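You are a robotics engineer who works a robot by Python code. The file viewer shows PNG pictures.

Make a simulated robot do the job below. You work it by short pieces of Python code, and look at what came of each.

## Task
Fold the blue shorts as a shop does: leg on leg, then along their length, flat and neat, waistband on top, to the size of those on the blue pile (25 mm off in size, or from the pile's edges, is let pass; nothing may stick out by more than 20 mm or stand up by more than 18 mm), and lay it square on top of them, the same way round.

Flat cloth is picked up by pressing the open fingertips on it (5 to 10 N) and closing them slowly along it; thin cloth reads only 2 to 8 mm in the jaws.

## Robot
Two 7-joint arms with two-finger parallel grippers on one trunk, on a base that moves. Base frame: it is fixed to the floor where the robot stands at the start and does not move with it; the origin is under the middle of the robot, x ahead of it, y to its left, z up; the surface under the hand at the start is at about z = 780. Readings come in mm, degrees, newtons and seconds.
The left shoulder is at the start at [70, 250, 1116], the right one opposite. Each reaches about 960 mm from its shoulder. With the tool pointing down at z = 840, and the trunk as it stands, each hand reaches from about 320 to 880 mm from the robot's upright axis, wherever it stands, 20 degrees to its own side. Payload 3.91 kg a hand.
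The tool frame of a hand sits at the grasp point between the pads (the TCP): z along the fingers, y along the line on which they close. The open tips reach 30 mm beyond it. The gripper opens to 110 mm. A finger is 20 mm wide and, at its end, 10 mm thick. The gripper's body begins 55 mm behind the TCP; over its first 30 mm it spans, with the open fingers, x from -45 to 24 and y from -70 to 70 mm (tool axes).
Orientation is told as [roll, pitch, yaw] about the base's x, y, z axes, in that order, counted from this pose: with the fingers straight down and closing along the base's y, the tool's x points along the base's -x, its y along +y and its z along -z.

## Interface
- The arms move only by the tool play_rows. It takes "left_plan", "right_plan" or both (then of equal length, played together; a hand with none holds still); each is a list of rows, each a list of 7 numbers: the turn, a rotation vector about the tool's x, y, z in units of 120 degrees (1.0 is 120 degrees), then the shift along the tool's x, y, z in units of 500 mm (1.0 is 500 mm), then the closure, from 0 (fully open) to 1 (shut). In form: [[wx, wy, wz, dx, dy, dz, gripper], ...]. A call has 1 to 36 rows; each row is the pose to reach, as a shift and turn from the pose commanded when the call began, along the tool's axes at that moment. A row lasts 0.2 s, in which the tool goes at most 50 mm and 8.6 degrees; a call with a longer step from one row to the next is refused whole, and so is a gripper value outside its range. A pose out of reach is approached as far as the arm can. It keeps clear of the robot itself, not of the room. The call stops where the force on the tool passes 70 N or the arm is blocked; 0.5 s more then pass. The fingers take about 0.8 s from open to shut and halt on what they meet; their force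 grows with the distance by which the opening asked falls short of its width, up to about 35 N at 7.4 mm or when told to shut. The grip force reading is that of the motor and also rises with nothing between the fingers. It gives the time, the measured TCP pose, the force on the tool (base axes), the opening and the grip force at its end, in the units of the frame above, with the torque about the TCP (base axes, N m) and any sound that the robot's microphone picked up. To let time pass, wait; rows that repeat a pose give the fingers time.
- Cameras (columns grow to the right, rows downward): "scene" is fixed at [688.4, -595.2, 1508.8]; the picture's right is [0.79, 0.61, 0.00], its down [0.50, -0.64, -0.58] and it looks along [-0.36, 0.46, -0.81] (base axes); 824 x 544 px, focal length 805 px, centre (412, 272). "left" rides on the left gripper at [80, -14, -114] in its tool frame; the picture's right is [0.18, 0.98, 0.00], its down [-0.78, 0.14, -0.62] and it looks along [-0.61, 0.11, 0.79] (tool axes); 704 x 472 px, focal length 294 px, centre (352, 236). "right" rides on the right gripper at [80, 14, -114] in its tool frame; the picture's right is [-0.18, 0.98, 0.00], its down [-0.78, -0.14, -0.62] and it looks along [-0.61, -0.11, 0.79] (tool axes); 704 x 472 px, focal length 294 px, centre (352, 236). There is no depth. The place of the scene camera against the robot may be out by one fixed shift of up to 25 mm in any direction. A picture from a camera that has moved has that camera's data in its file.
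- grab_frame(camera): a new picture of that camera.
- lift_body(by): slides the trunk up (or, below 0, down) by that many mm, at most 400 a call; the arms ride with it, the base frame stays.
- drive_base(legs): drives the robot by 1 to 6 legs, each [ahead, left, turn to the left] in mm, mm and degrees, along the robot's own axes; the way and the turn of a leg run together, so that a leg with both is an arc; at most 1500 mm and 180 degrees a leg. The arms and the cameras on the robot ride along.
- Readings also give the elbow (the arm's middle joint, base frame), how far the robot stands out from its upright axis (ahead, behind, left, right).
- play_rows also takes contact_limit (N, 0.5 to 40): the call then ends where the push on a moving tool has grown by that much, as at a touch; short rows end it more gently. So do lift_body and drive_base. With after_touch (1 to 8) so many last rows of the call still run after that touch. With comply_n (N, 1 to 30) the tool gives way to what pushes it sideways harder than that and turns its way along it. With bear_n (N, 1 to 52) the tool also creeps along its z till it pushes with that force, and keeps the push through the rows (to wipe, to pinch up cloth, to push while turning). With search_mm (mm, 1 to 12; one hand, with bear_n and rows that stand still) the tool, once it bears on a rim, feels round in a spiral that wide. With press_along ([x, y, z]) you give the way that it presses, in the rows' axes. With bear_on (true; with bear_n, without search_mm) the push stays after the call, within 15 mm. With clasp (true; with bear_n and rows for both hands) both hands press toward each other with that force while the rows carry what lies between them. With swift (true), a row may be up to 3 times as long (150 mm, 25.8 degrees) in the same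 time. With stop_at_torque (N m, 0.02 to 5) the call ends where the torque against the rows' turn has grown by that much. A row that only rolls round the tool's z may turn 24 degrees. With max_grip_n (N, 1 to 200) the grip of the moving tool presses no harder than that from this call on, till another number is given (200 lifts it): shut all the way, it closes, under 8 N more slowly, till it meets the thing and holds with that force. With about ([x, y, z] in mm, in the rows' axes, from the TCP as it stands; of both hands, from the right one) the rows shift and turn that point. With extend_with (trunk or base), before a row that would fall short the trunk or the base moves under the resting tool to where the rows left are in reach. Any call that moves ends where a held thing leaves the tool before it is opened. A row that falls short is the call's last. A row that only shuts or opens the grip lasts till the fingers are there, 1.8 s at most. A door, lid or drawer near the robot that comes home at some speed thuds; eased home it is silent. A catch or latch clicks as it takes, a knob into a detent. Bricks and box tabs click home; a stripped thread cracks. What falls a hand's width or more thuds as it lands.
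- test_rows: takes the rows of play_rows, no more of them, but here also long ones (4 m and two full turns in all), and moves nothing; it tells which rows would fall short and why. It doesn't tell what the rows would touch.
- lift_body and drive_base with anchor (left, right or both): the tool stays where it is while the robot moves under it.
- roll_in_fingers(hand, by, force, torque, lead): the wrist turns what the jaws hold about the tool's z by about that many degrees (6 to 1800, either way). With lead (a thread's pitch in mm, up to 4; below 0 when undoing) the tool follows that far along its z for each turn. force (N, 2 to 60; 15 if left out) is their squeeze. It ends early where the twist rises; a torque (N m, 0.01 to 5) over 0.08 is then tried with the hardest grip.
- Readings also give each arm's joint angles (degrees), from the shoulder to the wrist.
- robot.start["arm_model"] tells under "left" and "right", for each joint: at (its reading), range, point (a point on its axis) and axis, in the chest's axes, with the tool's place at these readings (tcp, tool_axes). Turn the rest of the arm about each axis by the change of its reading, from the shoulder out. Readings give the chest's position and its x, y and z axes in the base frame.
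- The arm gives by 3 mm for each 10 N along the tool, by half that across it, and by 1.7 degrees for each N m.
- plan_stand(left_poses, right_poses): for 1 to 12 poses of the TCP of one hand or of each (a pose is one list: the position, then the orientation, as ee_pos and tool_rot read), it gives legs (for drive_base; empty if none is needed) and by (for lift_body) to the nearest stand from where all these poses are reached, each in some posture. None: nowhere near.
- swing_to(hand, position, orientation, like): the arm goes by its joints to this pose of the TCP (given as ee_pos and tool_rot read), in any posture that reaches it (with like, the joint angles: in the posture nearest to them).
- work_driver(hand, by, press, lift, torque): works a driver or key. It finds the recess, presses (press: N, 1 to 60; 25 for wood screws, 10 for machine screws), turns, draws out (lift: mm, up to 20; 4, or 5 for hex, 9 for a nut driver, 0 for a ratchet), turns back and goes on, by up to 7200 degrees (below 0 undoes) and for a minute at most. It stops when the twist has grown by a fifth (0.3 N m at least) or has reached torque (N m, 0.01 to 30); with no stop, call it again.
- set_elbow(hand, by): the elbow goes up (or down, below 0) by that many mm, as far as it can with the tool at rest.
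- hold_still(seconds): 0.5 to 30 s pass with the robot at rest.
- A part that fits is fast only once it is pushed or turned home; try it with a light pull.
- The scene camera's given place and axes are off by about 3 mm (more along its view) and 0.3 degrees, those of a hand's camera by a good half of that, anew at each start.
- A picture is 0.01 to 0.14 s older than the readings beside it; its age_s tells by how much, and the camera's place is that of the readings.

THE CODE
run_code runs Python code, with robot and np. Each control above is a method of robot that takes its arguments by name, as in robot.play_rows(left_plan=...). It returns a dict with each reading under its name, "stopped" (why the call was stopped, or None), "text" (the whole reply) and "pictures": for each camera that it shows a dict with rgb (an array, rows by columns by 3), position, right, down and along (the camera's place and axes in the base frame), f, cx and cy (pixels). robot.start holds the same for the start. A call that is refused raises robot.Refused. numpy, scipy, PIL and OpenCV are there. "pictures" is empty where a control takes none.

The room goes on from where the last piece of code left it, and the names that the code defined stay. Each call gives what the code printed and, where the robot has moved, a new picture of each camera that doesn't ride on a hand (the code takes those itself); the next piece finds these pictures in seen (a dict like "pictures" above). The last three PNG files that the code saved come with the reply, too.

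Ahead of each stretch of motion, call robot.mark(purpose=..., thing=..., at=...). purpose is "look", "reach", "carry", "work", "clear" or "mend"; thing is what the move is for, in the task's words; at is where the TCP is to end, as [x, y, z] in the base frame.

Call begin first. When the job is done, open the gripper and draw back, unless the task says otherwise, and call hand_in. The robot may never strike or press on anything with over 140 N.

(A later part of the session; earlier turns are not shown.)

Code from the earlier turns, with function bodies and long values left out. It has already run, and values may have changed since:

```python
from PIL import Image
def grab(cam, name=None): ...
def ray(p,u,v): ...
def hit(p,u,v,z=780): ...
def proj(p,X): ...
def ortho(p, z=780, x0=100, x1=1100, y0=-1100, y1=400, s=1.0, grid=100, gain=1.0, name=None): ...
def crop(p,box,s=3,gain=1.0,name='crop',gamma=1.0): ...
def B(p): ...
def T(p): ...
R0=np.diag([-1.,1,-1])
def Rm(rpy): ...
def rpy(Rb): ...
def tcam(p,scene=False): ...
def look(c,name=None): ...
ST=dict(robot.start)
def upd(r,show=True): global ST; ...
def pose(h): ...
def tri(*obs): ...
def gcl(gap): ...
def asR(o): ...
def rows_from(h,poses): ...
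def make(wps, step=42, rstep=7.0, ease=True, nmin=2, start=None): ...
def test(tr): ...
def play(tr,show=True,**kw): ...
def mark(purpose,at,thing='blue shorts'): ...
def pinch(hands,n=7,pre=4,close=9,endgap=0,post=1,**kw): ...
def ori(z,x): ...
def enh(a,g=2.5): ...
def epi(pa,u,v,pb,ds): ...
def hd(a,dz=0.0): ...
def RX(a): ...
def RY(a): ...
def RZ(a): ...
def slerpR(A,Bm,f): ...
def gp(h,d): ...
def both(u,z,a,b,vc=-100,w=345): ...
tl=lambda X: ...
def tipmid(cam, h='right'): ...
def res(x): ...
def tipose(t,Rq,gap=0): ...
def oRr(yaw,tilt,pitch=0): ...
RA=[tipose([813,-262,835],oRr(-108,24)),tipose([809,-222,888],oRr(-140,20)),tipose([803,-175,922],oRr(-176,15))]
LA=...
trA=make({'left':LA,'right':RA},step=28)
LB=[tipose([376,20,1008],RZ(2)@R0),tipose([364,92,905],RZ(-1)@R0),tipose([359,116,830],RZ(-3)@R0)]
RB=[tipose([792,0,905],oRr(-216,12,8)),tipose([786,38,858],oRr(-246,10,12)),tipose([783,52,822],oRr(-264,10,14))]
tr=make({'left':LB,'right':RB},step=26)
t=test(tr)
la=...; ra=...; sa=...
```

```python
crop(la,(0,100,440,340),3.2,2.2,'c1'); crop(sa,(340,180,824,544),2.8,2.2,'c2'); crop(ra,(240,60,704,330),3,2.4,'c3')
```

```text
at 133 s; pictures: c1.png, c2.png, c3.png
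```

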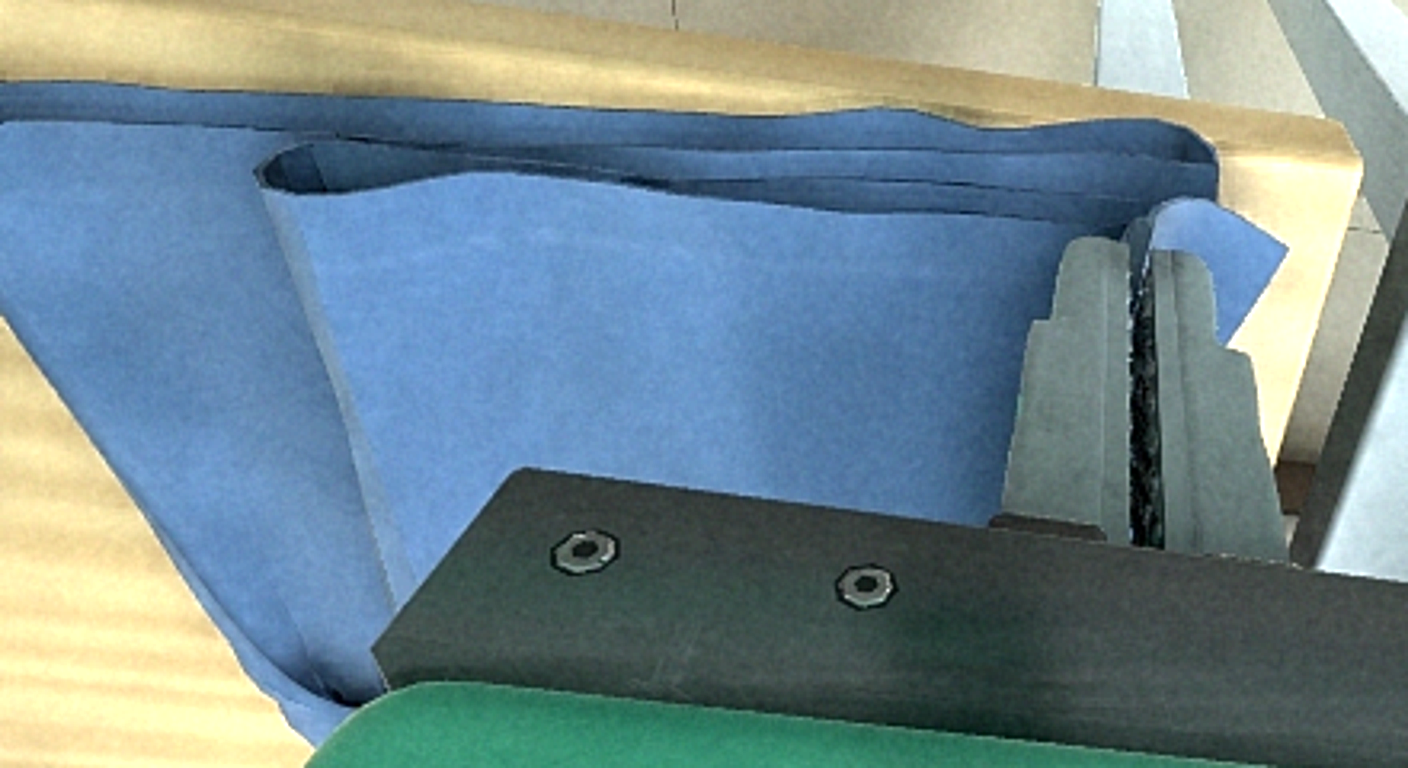

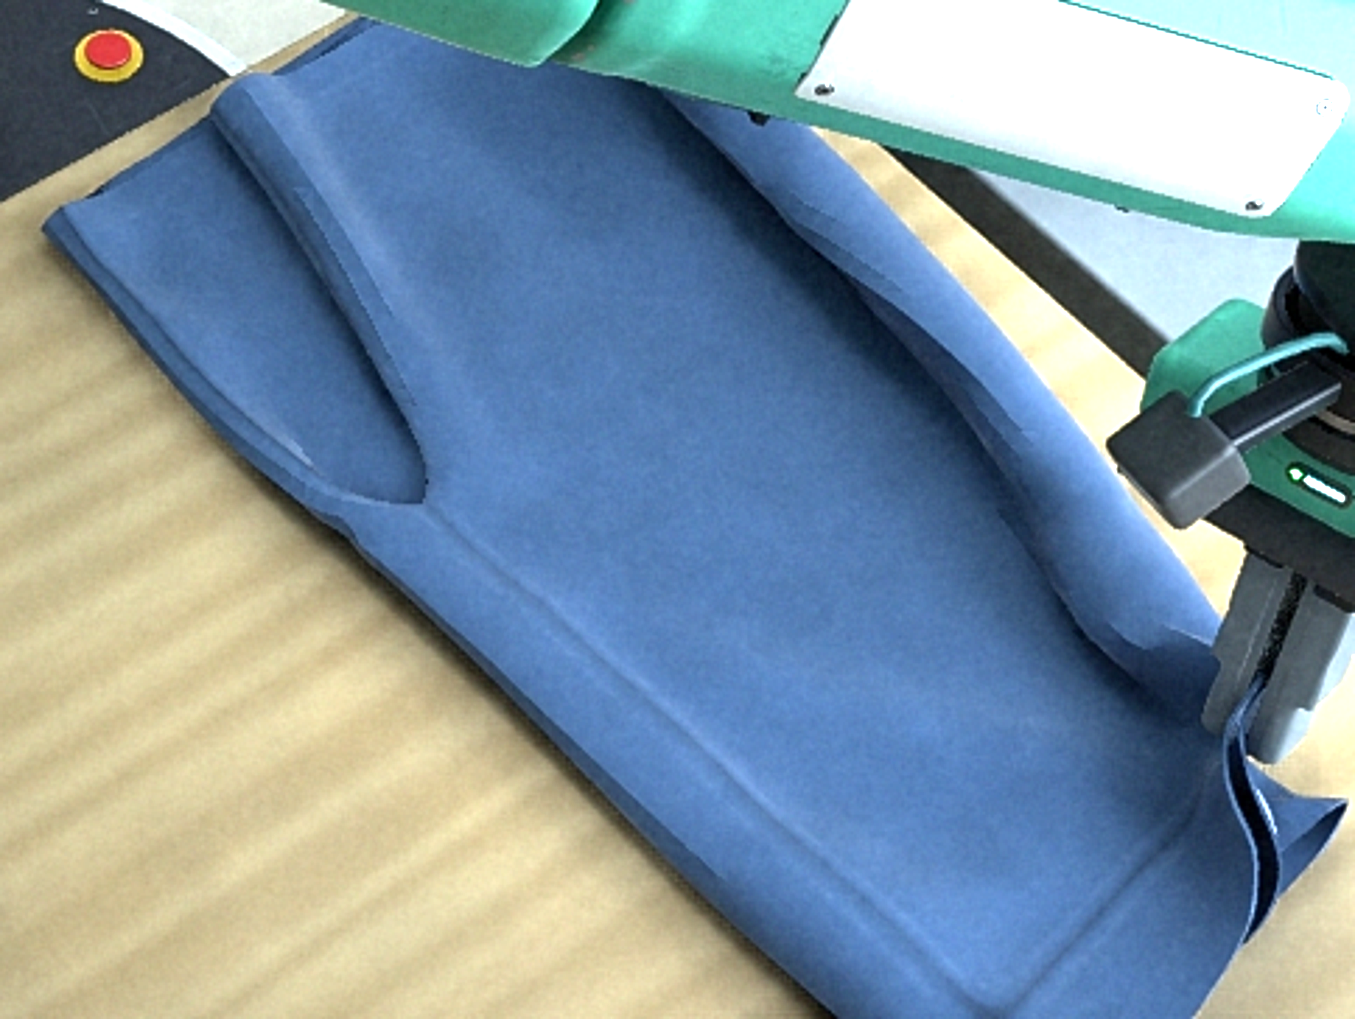

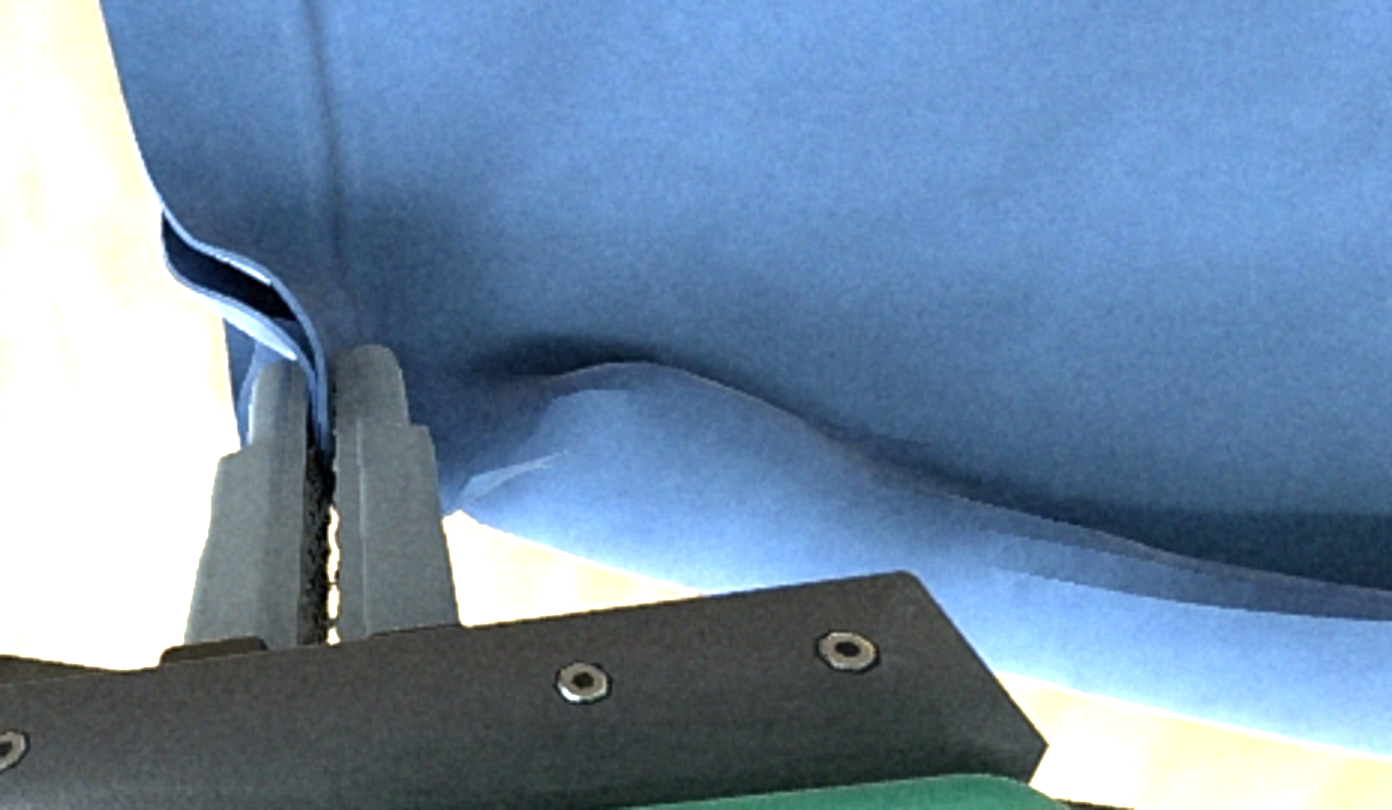

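```python
print(tri((la,80,154),(sa,415,218.6)),tri((la,402,178),(sa,530,120)))
LC=[tipose([372,50,935],RZ(1)@R0),tipose([386,-60,1030],RZ(4)@R0),tipose([399,-165,1062],RZ(7)@R0)]
RC=[tipose([789,15,875],oRr(-245,11,10)),tipose([795,-55,925],oRr(-220,12,6)),tipose([799,-120,942],oRr(-195,13,4))]
tr=make({'left':LC,'right':RC},step=28); t=test(tr)
if 'every row' in t['text']:
    mark('mend',LC[-1][0]); play(tr); la=look('left'); ra=look('right'); sa=look('scene')
    crop(la,(200,0,600,280),3,2.2,'c1'); crop(ra,(80,60,520,310),3,2.2,'c2')
```

```text
(array([370.1, -51.2, 798.2]), [[-1.6, -1.0], [0.7, 0.2]]) (array([345.6, 138.3, 824.7]), [[-8.8, -6.8], [4.8, -2.2]])
16 rows: every row is in reach
t 137.2 stopped: None
  left [ 399.2 -165.6 1091.7] [0.1 0.  7.1] F [ 0.2  0.6 -0.8] gap 2.4 gf 34.7 j [107, -1, -79, 102, -71, 97, -67] elb [ 478.  193. 1235.]
  right [ 790.9 -117.8  969.7] [ -1.   16.4 164.6] F [-0.4 -0.3 -0.2] gap 3.2 gf 35.0 j [107, 14, -114, 68, -82, 71, 67] elb [ 475. -363. 1221.]
at 137 s; pictures: scene, c1.png, c2.png
```

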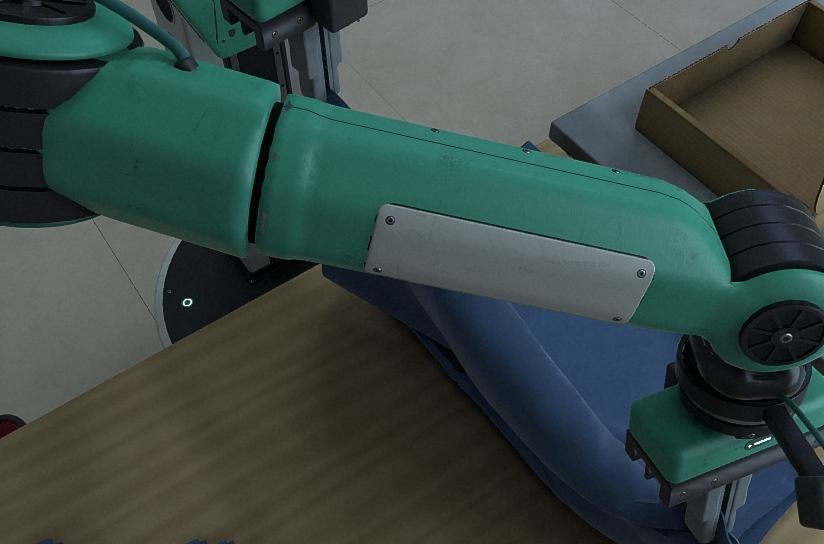

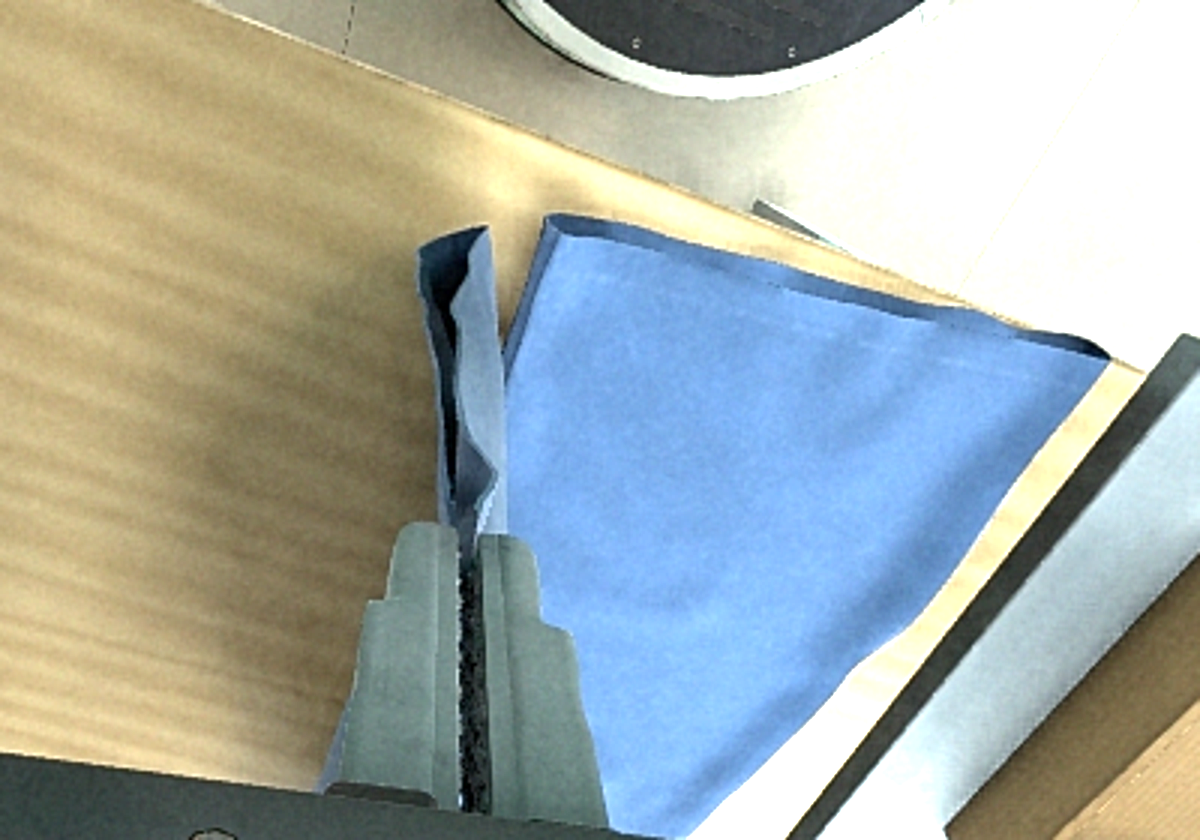

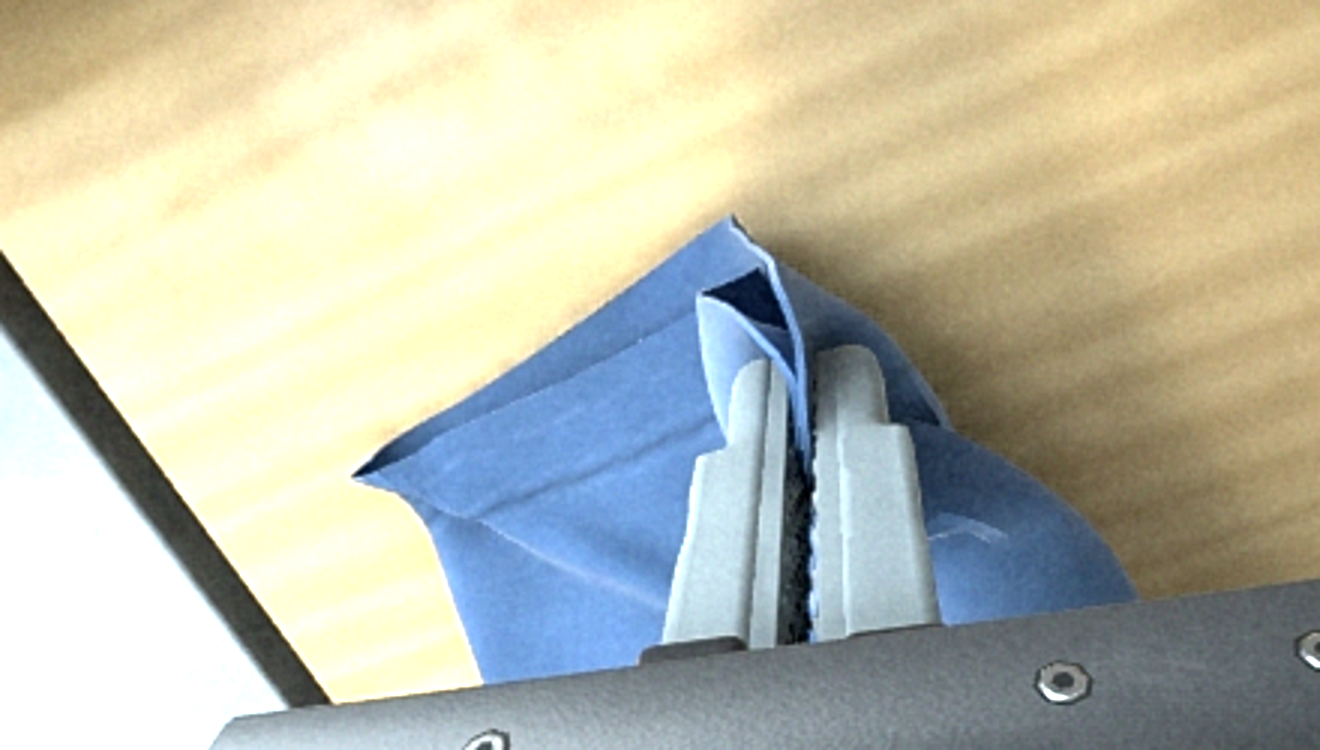

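```python
print(tri((la,340,82.7),(sa,323,270)))
for z in [785,800,820]: print(z,hit(la,340,82.7,z).round(),hit(la,362,75,z).round(),hit(sa,323,275,z).round())
print('lower leg',hit(la,383,71,784).round(),hit(la,570,119,788).round())
print('waist',hit(ra,80+353/3,60+477/3,795).round(),hit(ra,80+733/3,60+215/3,784).round())
crop(sa,(300,240,824,544),2.6,2.3,'c1')
```

```text
(array([ 391.2, -181.1,  831. ]), [[-0.2, -0.2], [0.2, -0.1]])
785 [ 400. -180.  785.] [ 383. -156.  785.] [ 366. -171.  785.]
800 [ 397. -180.  800.] [ 381. -157.  800.] [ 376. -175.  800.]
820 [ 393. -181.  820.] [ 378. -158.  820.] [ 389. -181.  820.]
lower leg [ 371. -132.  784.] [348. 134. 788.]
waist [814.  79. 795.] [837. -94. 784.]
at 137 s; pictures: c1.png
```

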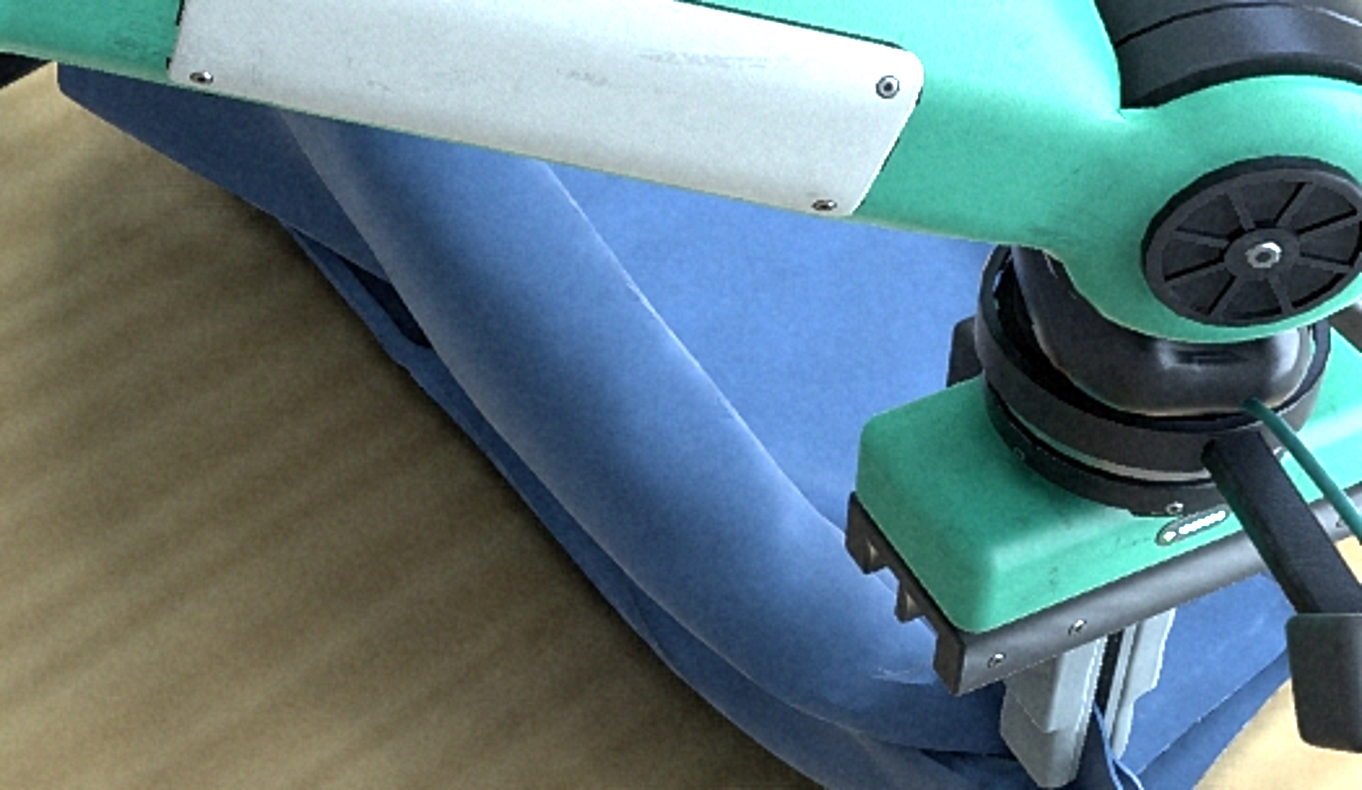

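```python
Lp=[(385,-142,1020),(380,-82,987),(373,-12,937),(367,40,887),(362,83,837),(360,101,812)]
Rp=[(798,-100,932),(796,-58,912),(792,-22,882),(789,9,852),(785,36,825),(783,49,812)]
LD=[tipose(q,RZ(y)@R0) for q,y in zip(Lp,[5,3,1,-1,-3,-4])]
RD=[tipose(q,oRr(y,11,pp)) for q,y,pp in zip(Rp,[-203,-217,-233,-248,-259,-264],[5,7,9,11,13,14])]
tr=make({'left':LD,'right':RD},step=24); t=test(tr)
if 'every row' in t['text']:
    mark('work',LD[-1][0]); play(tr); la=look('left'); ra=look('right'); sa=look('scene')
    crop(la,(0,100,440,340),3.2,2.2,'c1'); crop(ra,(240,0,704,330),3,2.4,'c3')
    ortho(sa,z=792,x0=300,x1=900,y0=-400,y1=300,s=1.5,grid=50,gain=1.6,name='o_scene')
```

```text
18 rows: every row is in reach
t 142.6 stopped: None
  left [361.  100.6 842.5] [ 0.1  0.  -3.9] F [0.2 0.5 0. ] gap 2.4 gf 35.0 j [84, 40, -101, 141, -105, 84, -82] elb [ 411.  463. 1078.]
  right [775.6  54.2 841.1] [-14.5  12.5  93.3] F [-0.1 -0.2  0.2] gap 3.2 gf 34.8 j [93, -13, -120, 42, -84, 72, 142] elb [ 482. -174. 1128.]
at 143 s; pictures: scene, c1.png, c3.png, o_scene.png
```

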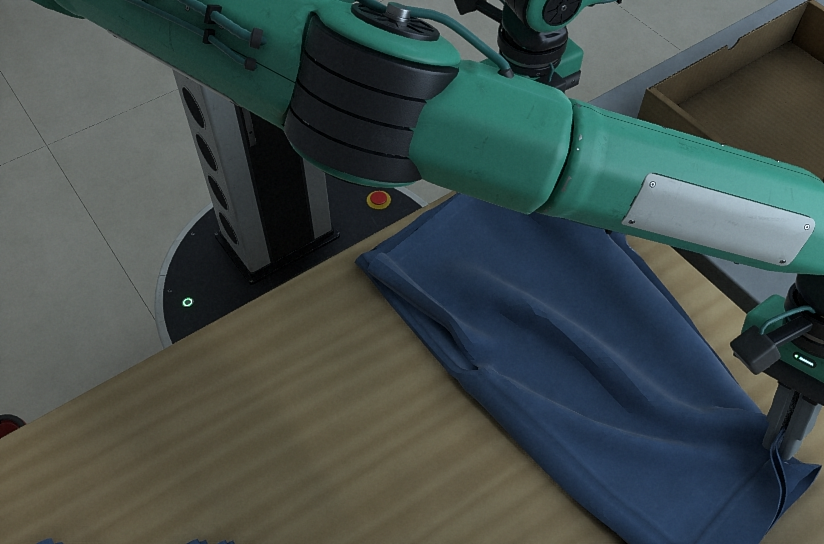

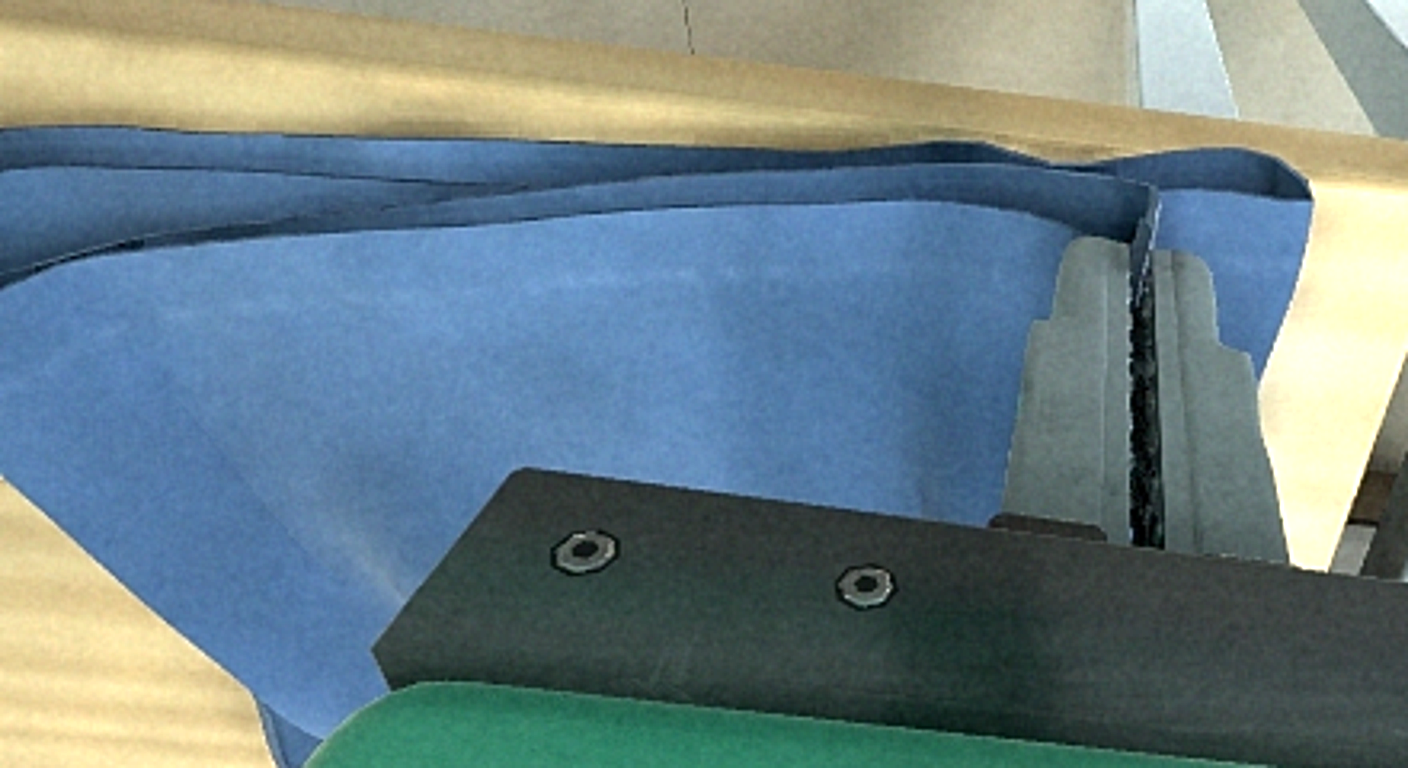

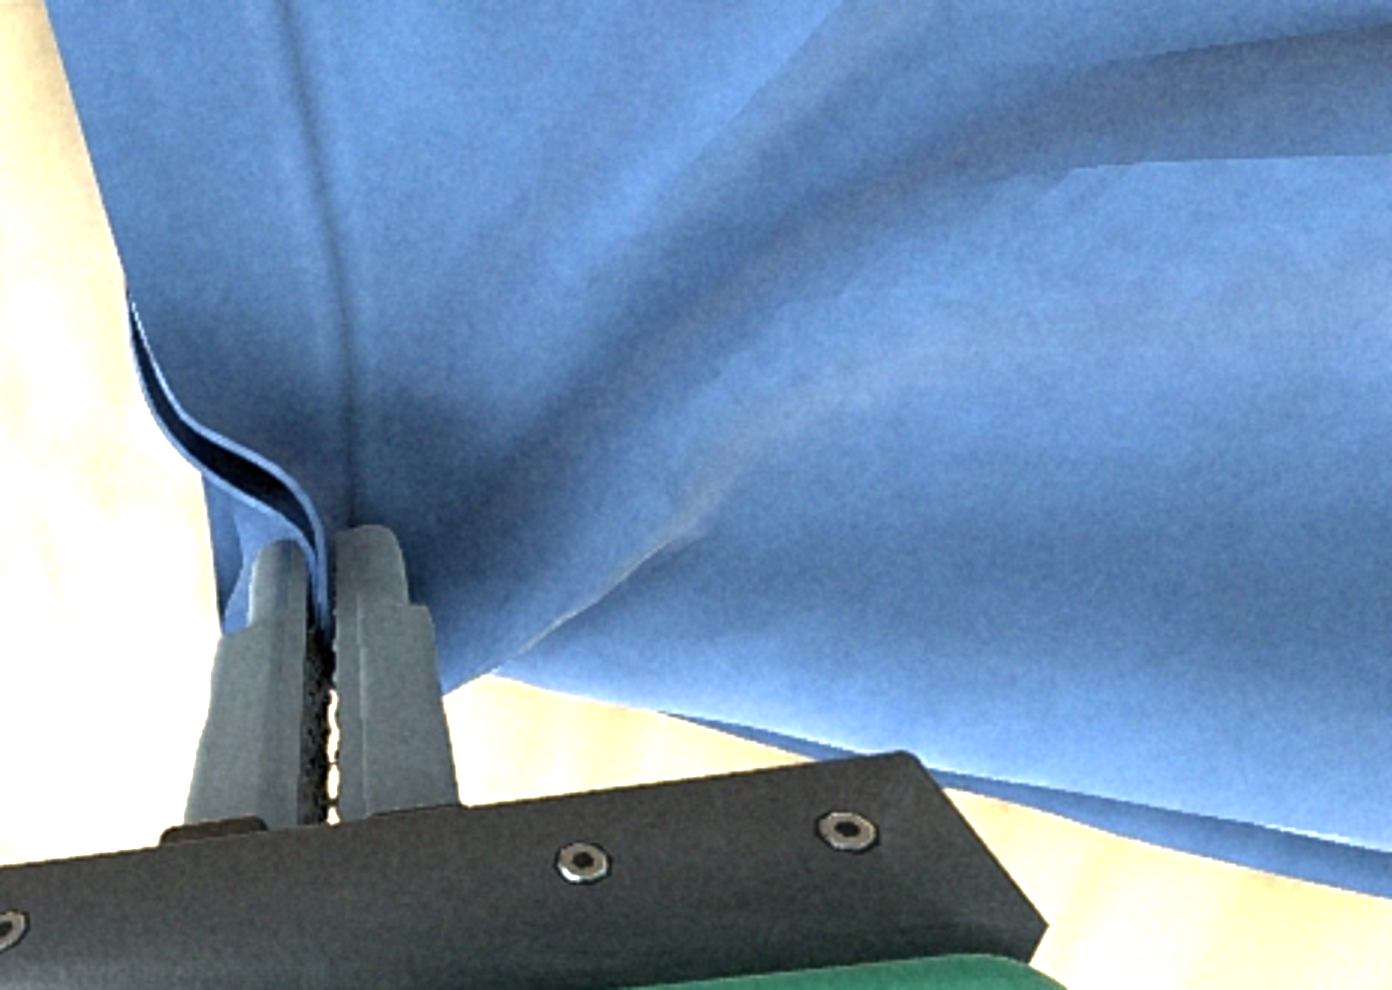

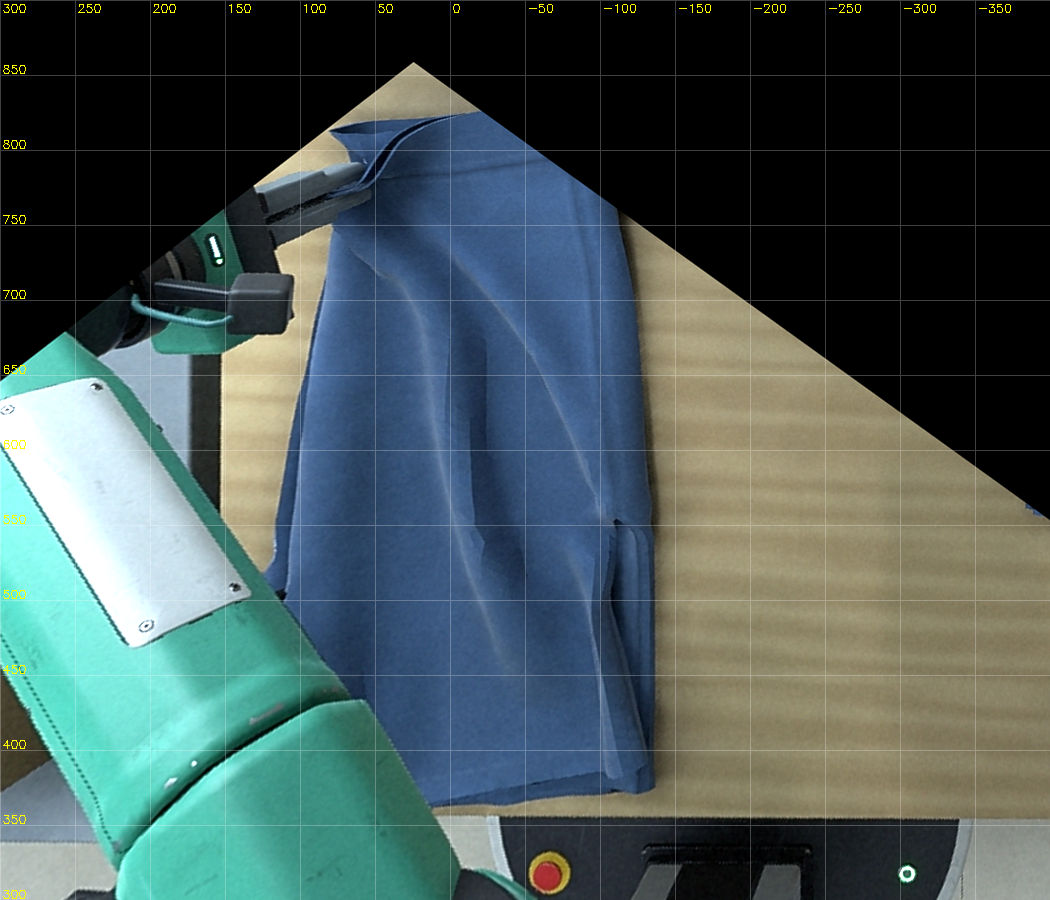

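```python
oL=RZ(-4)@R0
Lq=[([360,107,803],0),([359,113,796],0),([359,115,793],0),([359,115,792],18),([359,122,792],18),([359,131,792],18),([359,139,793],18),([359,140,808],18)]
Rq=[([784,53,806],14,0),([785,57,801],14,0),([785,58,799],14,0),([786,58,800],15,26),([796,59,800],17,26),([808,60,800],19,26),([819,61,801],21,26),([820,61,818],21,26)]
tr={'left':[(np.array(q)-30*oL[:,2],oL,gcl(g_)) for q,g_ in Lq],'right':[(np.array(q)-30*oRr(-264,10,pp)[:,2],oRr(-264,10,pp),gcl(g_)) for q,pp,g_ in Rq]}
# next: both hands to the waistband, closing along u
nxt=make({'left':[([420,110,920],RZ(0)@R0,40),([560,110,960],RZ(30)@R0,60)],
          'right':[([790,20,930],oRr(-264,5,18),45),([770,-130,950],oRr(-264,0,12),60)]},start={h:tr[h][-1] for h in tr},step=36)
for h in tr: tr[h]+=nxt[h]
t=test(tr)
if 'every row' in t['text']:
    mark('clear',[770,-130,950]); play(tr); la=look('left','left'); ra=look('right','right'); sa=look('scene')
    ortho(ra,z=792,x0=300,x1=900,y0=-400,y1=300,s=1.5,grid=50,gain=1.8,name='o_right')
```

```text
18 rows: every row is in reach
t 146.6 stopped: None
  left [559.8 109.9 960.2] [-0.4  0.  29.9] F [-0.4  0.2  0. ] gap 58.9 gf 0.1 j [97, 39, -93, 111, -85, 89, -79] elb [ 417.  455. 1153.]
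  right [ 769.4 -130.7  948.7] [-12.2   1.   95.6] F [0.1 0.  0. ] gap 60.2 gf 0.1 j [105, 19, -112, 73, -81, 70, 136] elb [ 470. -394. 1206.]
at 147 s; pictures: scene, left.png, right.png, o_right.png
```

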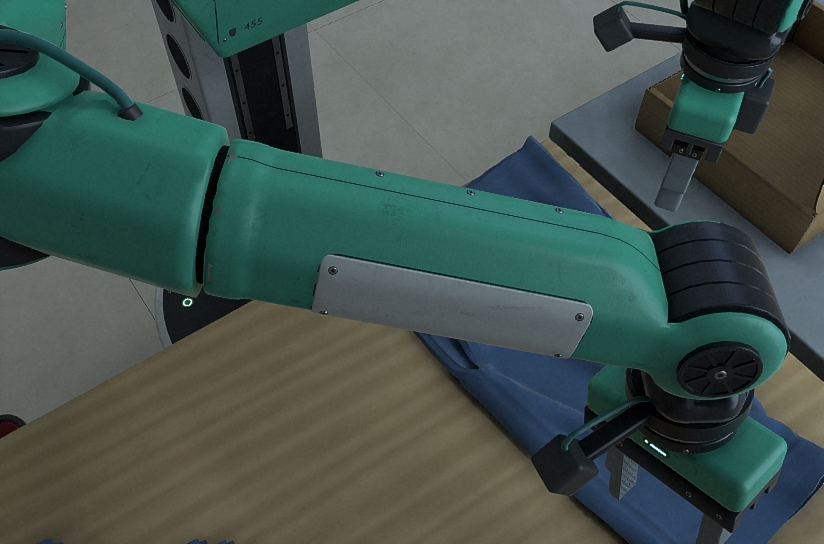

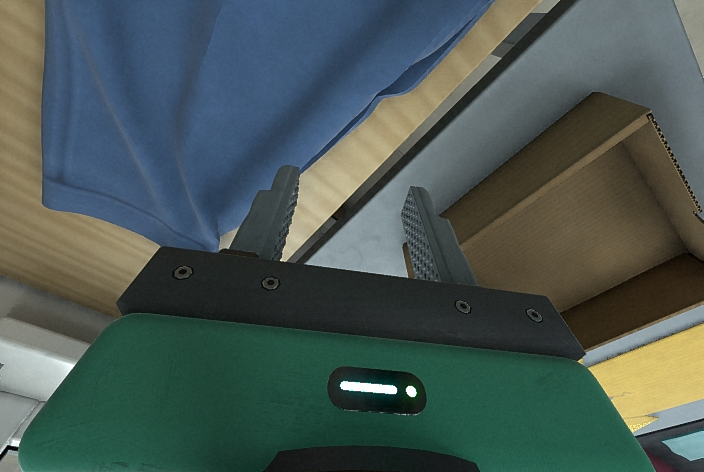

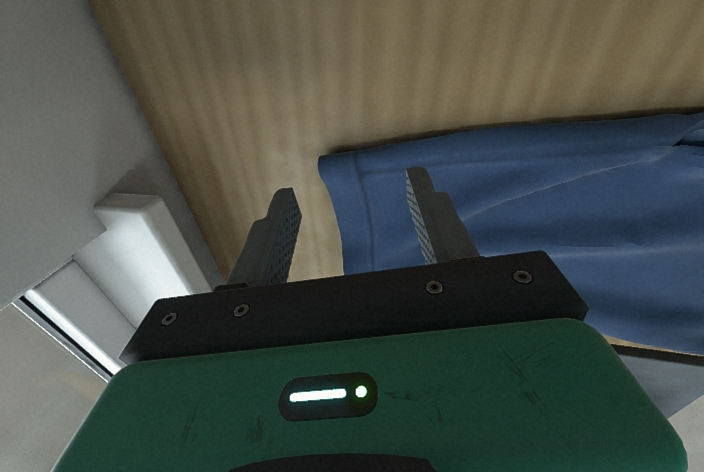

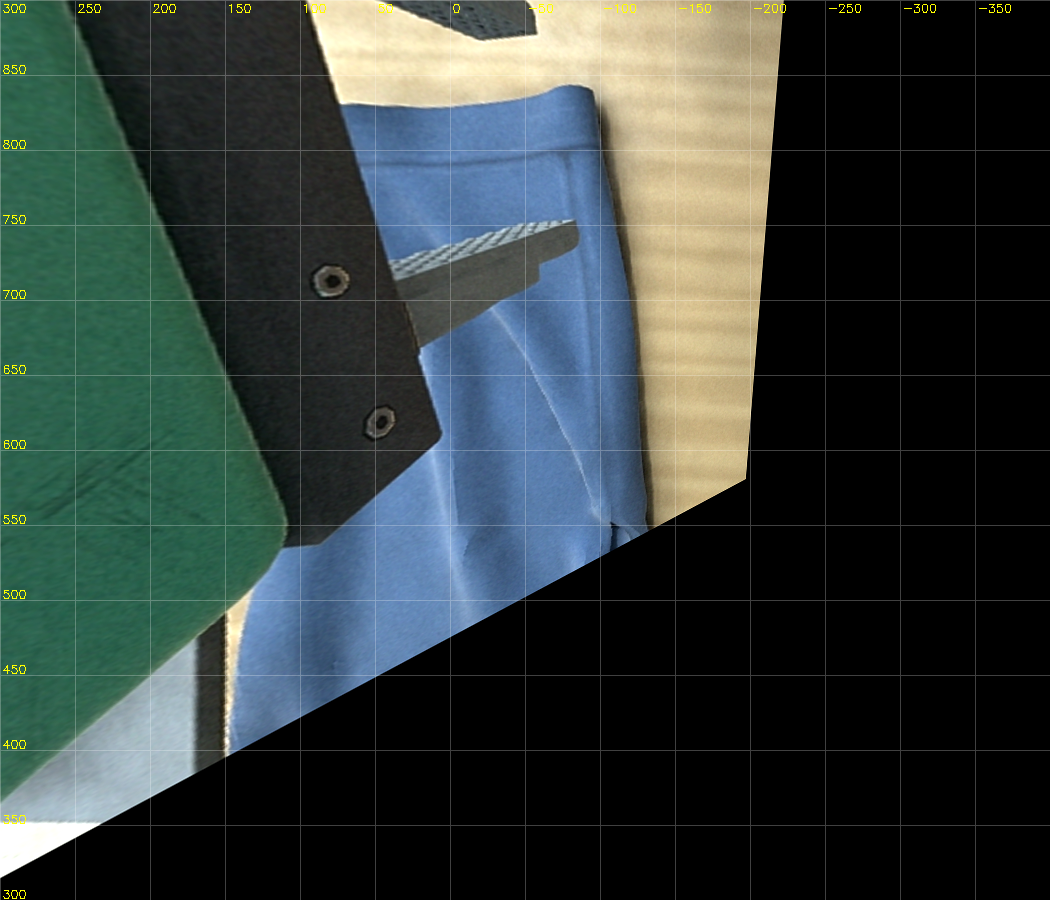

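```python
print('centre corner',tri((la,43,207),(ra,319,157)))
print('band line at fold',tri((la,43,177),(ra,355,152)))
print('outer',[hit(sa,*q,793).round() for q in [(823,455),(800,437),(787,424),(823,490)]])
print('hem outer',hit(sa,530,135,795).round())
ortho(la,z=793,x0=450,x1=900,y0=-200,y1=250,s=2,grid=50,gain=1.8,name='o_left')
crop(sa,(724,390,824,544),6,2.3,'c1')
print(ST['robot x, y, heading'],T([*ST['robot x, y, heading'][:2],0]))
```

```text
centre corner (array([842.3, -91.9, 800.4]), [[-1.1, -6.1], [-4.4, 5.1]])
band line at fold (array([804.7, -98.1, 798.5]), [[-1.2, -4.7], [-3.4, 3.7]])
outer [array([808.,  89., 793.]), array([784.,  87., 793.]), array([769.,  87., 793.]), array([829.,  62., 793.])]
hem outer [343. 138. 795.]
[18.6, -36.4, -16.3] [ 28.17220562 -29.61835294   0.        ]
at 147 s; pictures: o_left.png, c1.png
```

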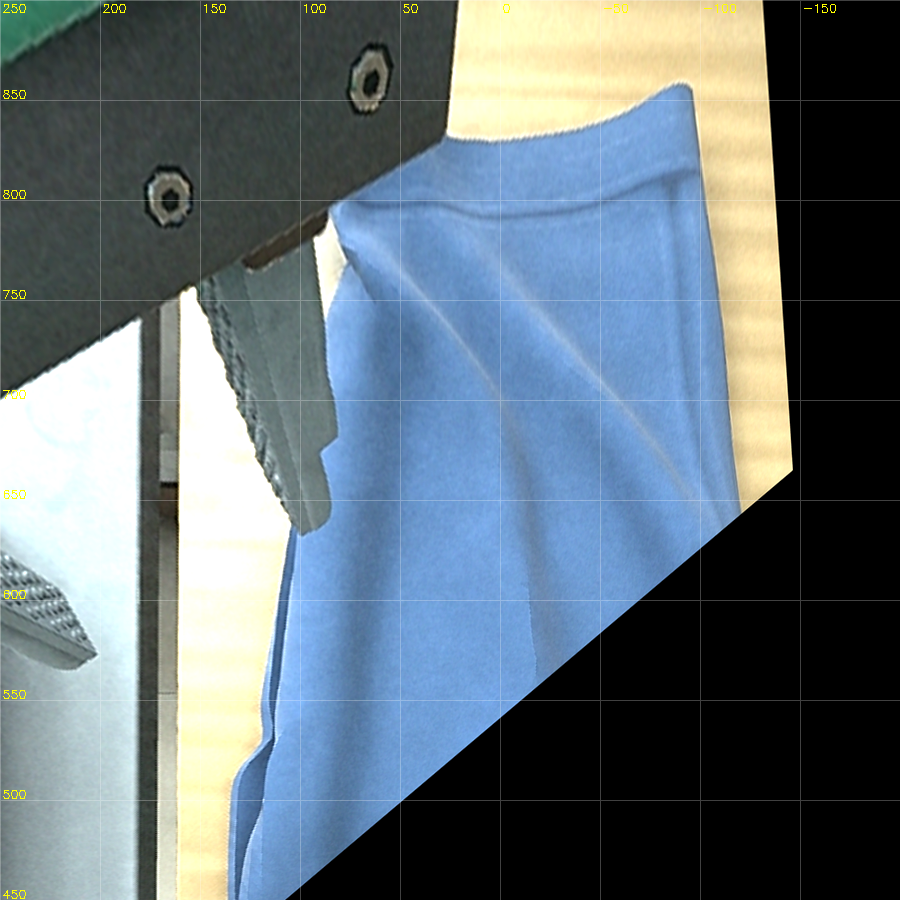

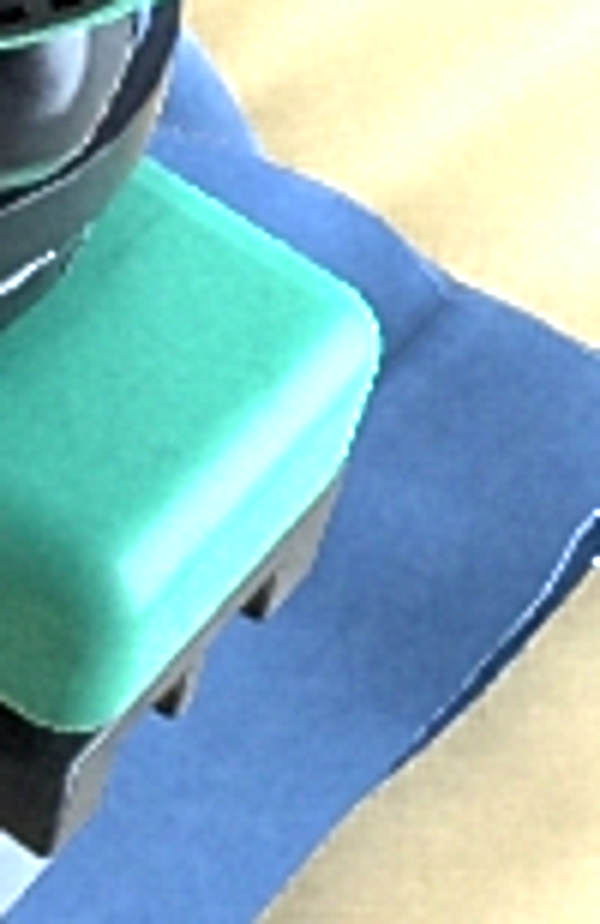

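```python
c8=dict(sa)
for q in [(555,79),(553,55),(535,40)]:
    d=ray(c8,*q); o_=c8['position']; X=o_+d*(40.4-o_[1])/d[1]; print((X-[404.8,40.4,943.9]).round())
def oT(yaw,tilt,pitch=0): return RY(-pitch)@RZ(yaw)@RY(tilt)@R0
for tl_ in [8,12,16]:
    a=oT(97,tl_); b=oT(97,-tl_)
    print(tl_,a[:,2].round(2),b[:,2].round(2))
    test(make({'left':[tipose([790,62,850],a,70),tipose([790,60,795],a,70)],'right':[tipose([806,-80,850],b,70),tipose([806,-78,795],b,70)]}))
```

```text
[47. -0. 64.]
[39. -0. 85.]
[16. -0. 86.]
8 [ 0.02 -0.14 -0.99] [-0.02  0.14 -0.99]
13 rows: every row is in reach
12 [ 0.03 -0.21 -0.98] [-0.03  0.21 -0.98]
13 rows: every row is in reach
16 [ 0.03 -0.27 -0.96] [-0.03  0.27 -0.96]
13 rows: every row is in reach
at 147 s; pictures: scene
```

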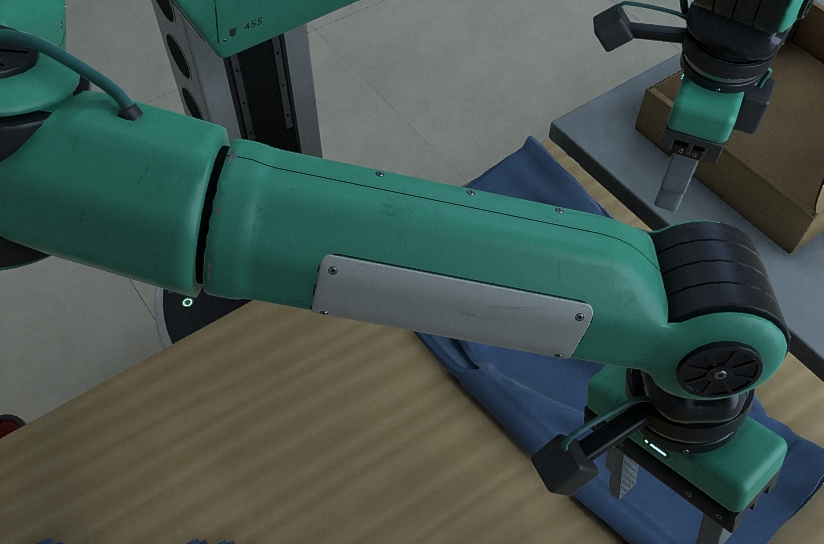

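```python
aL=oT(97,10); aR=oT(97,-8)
tr=make({'left':[tipose([700,95,900],oT(70,6),66),tipose([790,62,835],aL,70)],'right':[tipose([795,-100,885],oT(97,-4,5),66),tipose([806,-80,835],aR,70)]},step=34)
mark('reach',[790,60,822]); play(tr)
la=look('left','left'); ra=look('right','right')
o1=ortho(la,z=793,x0=680,x1=900,y0=-130,y1=170,s=3,grid=25,gain=1.8); o2=ortho(ra,z=800,x0=680,x1=900,y0=-130,y1=170,s=3,grid=25,gain=1.8)
Image.fromarray(np.vstack([o1,o2])).save('o.png')
```

```text
t 150.3 stopped: stopped in row 12 (left hand): the arm was blocked (forearm on something outside); the commanded pose is now the measured one
  left [784.4  68.9 890.1] [-0.9  9.9 93.5] F [-0.3  0.3 -0.1] gap 67.8 gf 0.1 j [91, 18, -98, 60, -79, 76, -47] elb [ 482.  326. 1119.]
  right [804.6 -86.4 871.7] [-0.4 -7.4 97.2] F [-0.3 -0.1  0. ] gap 69.1 gf 0.0 j [92, 7, -106, 46, -71, 76, 118] elb [ 497. -314. 1124.]
at 150 s; hardest press of base, trunk or arm so far: 46 N; pictures: scene, left.png, right.png, o.png
```

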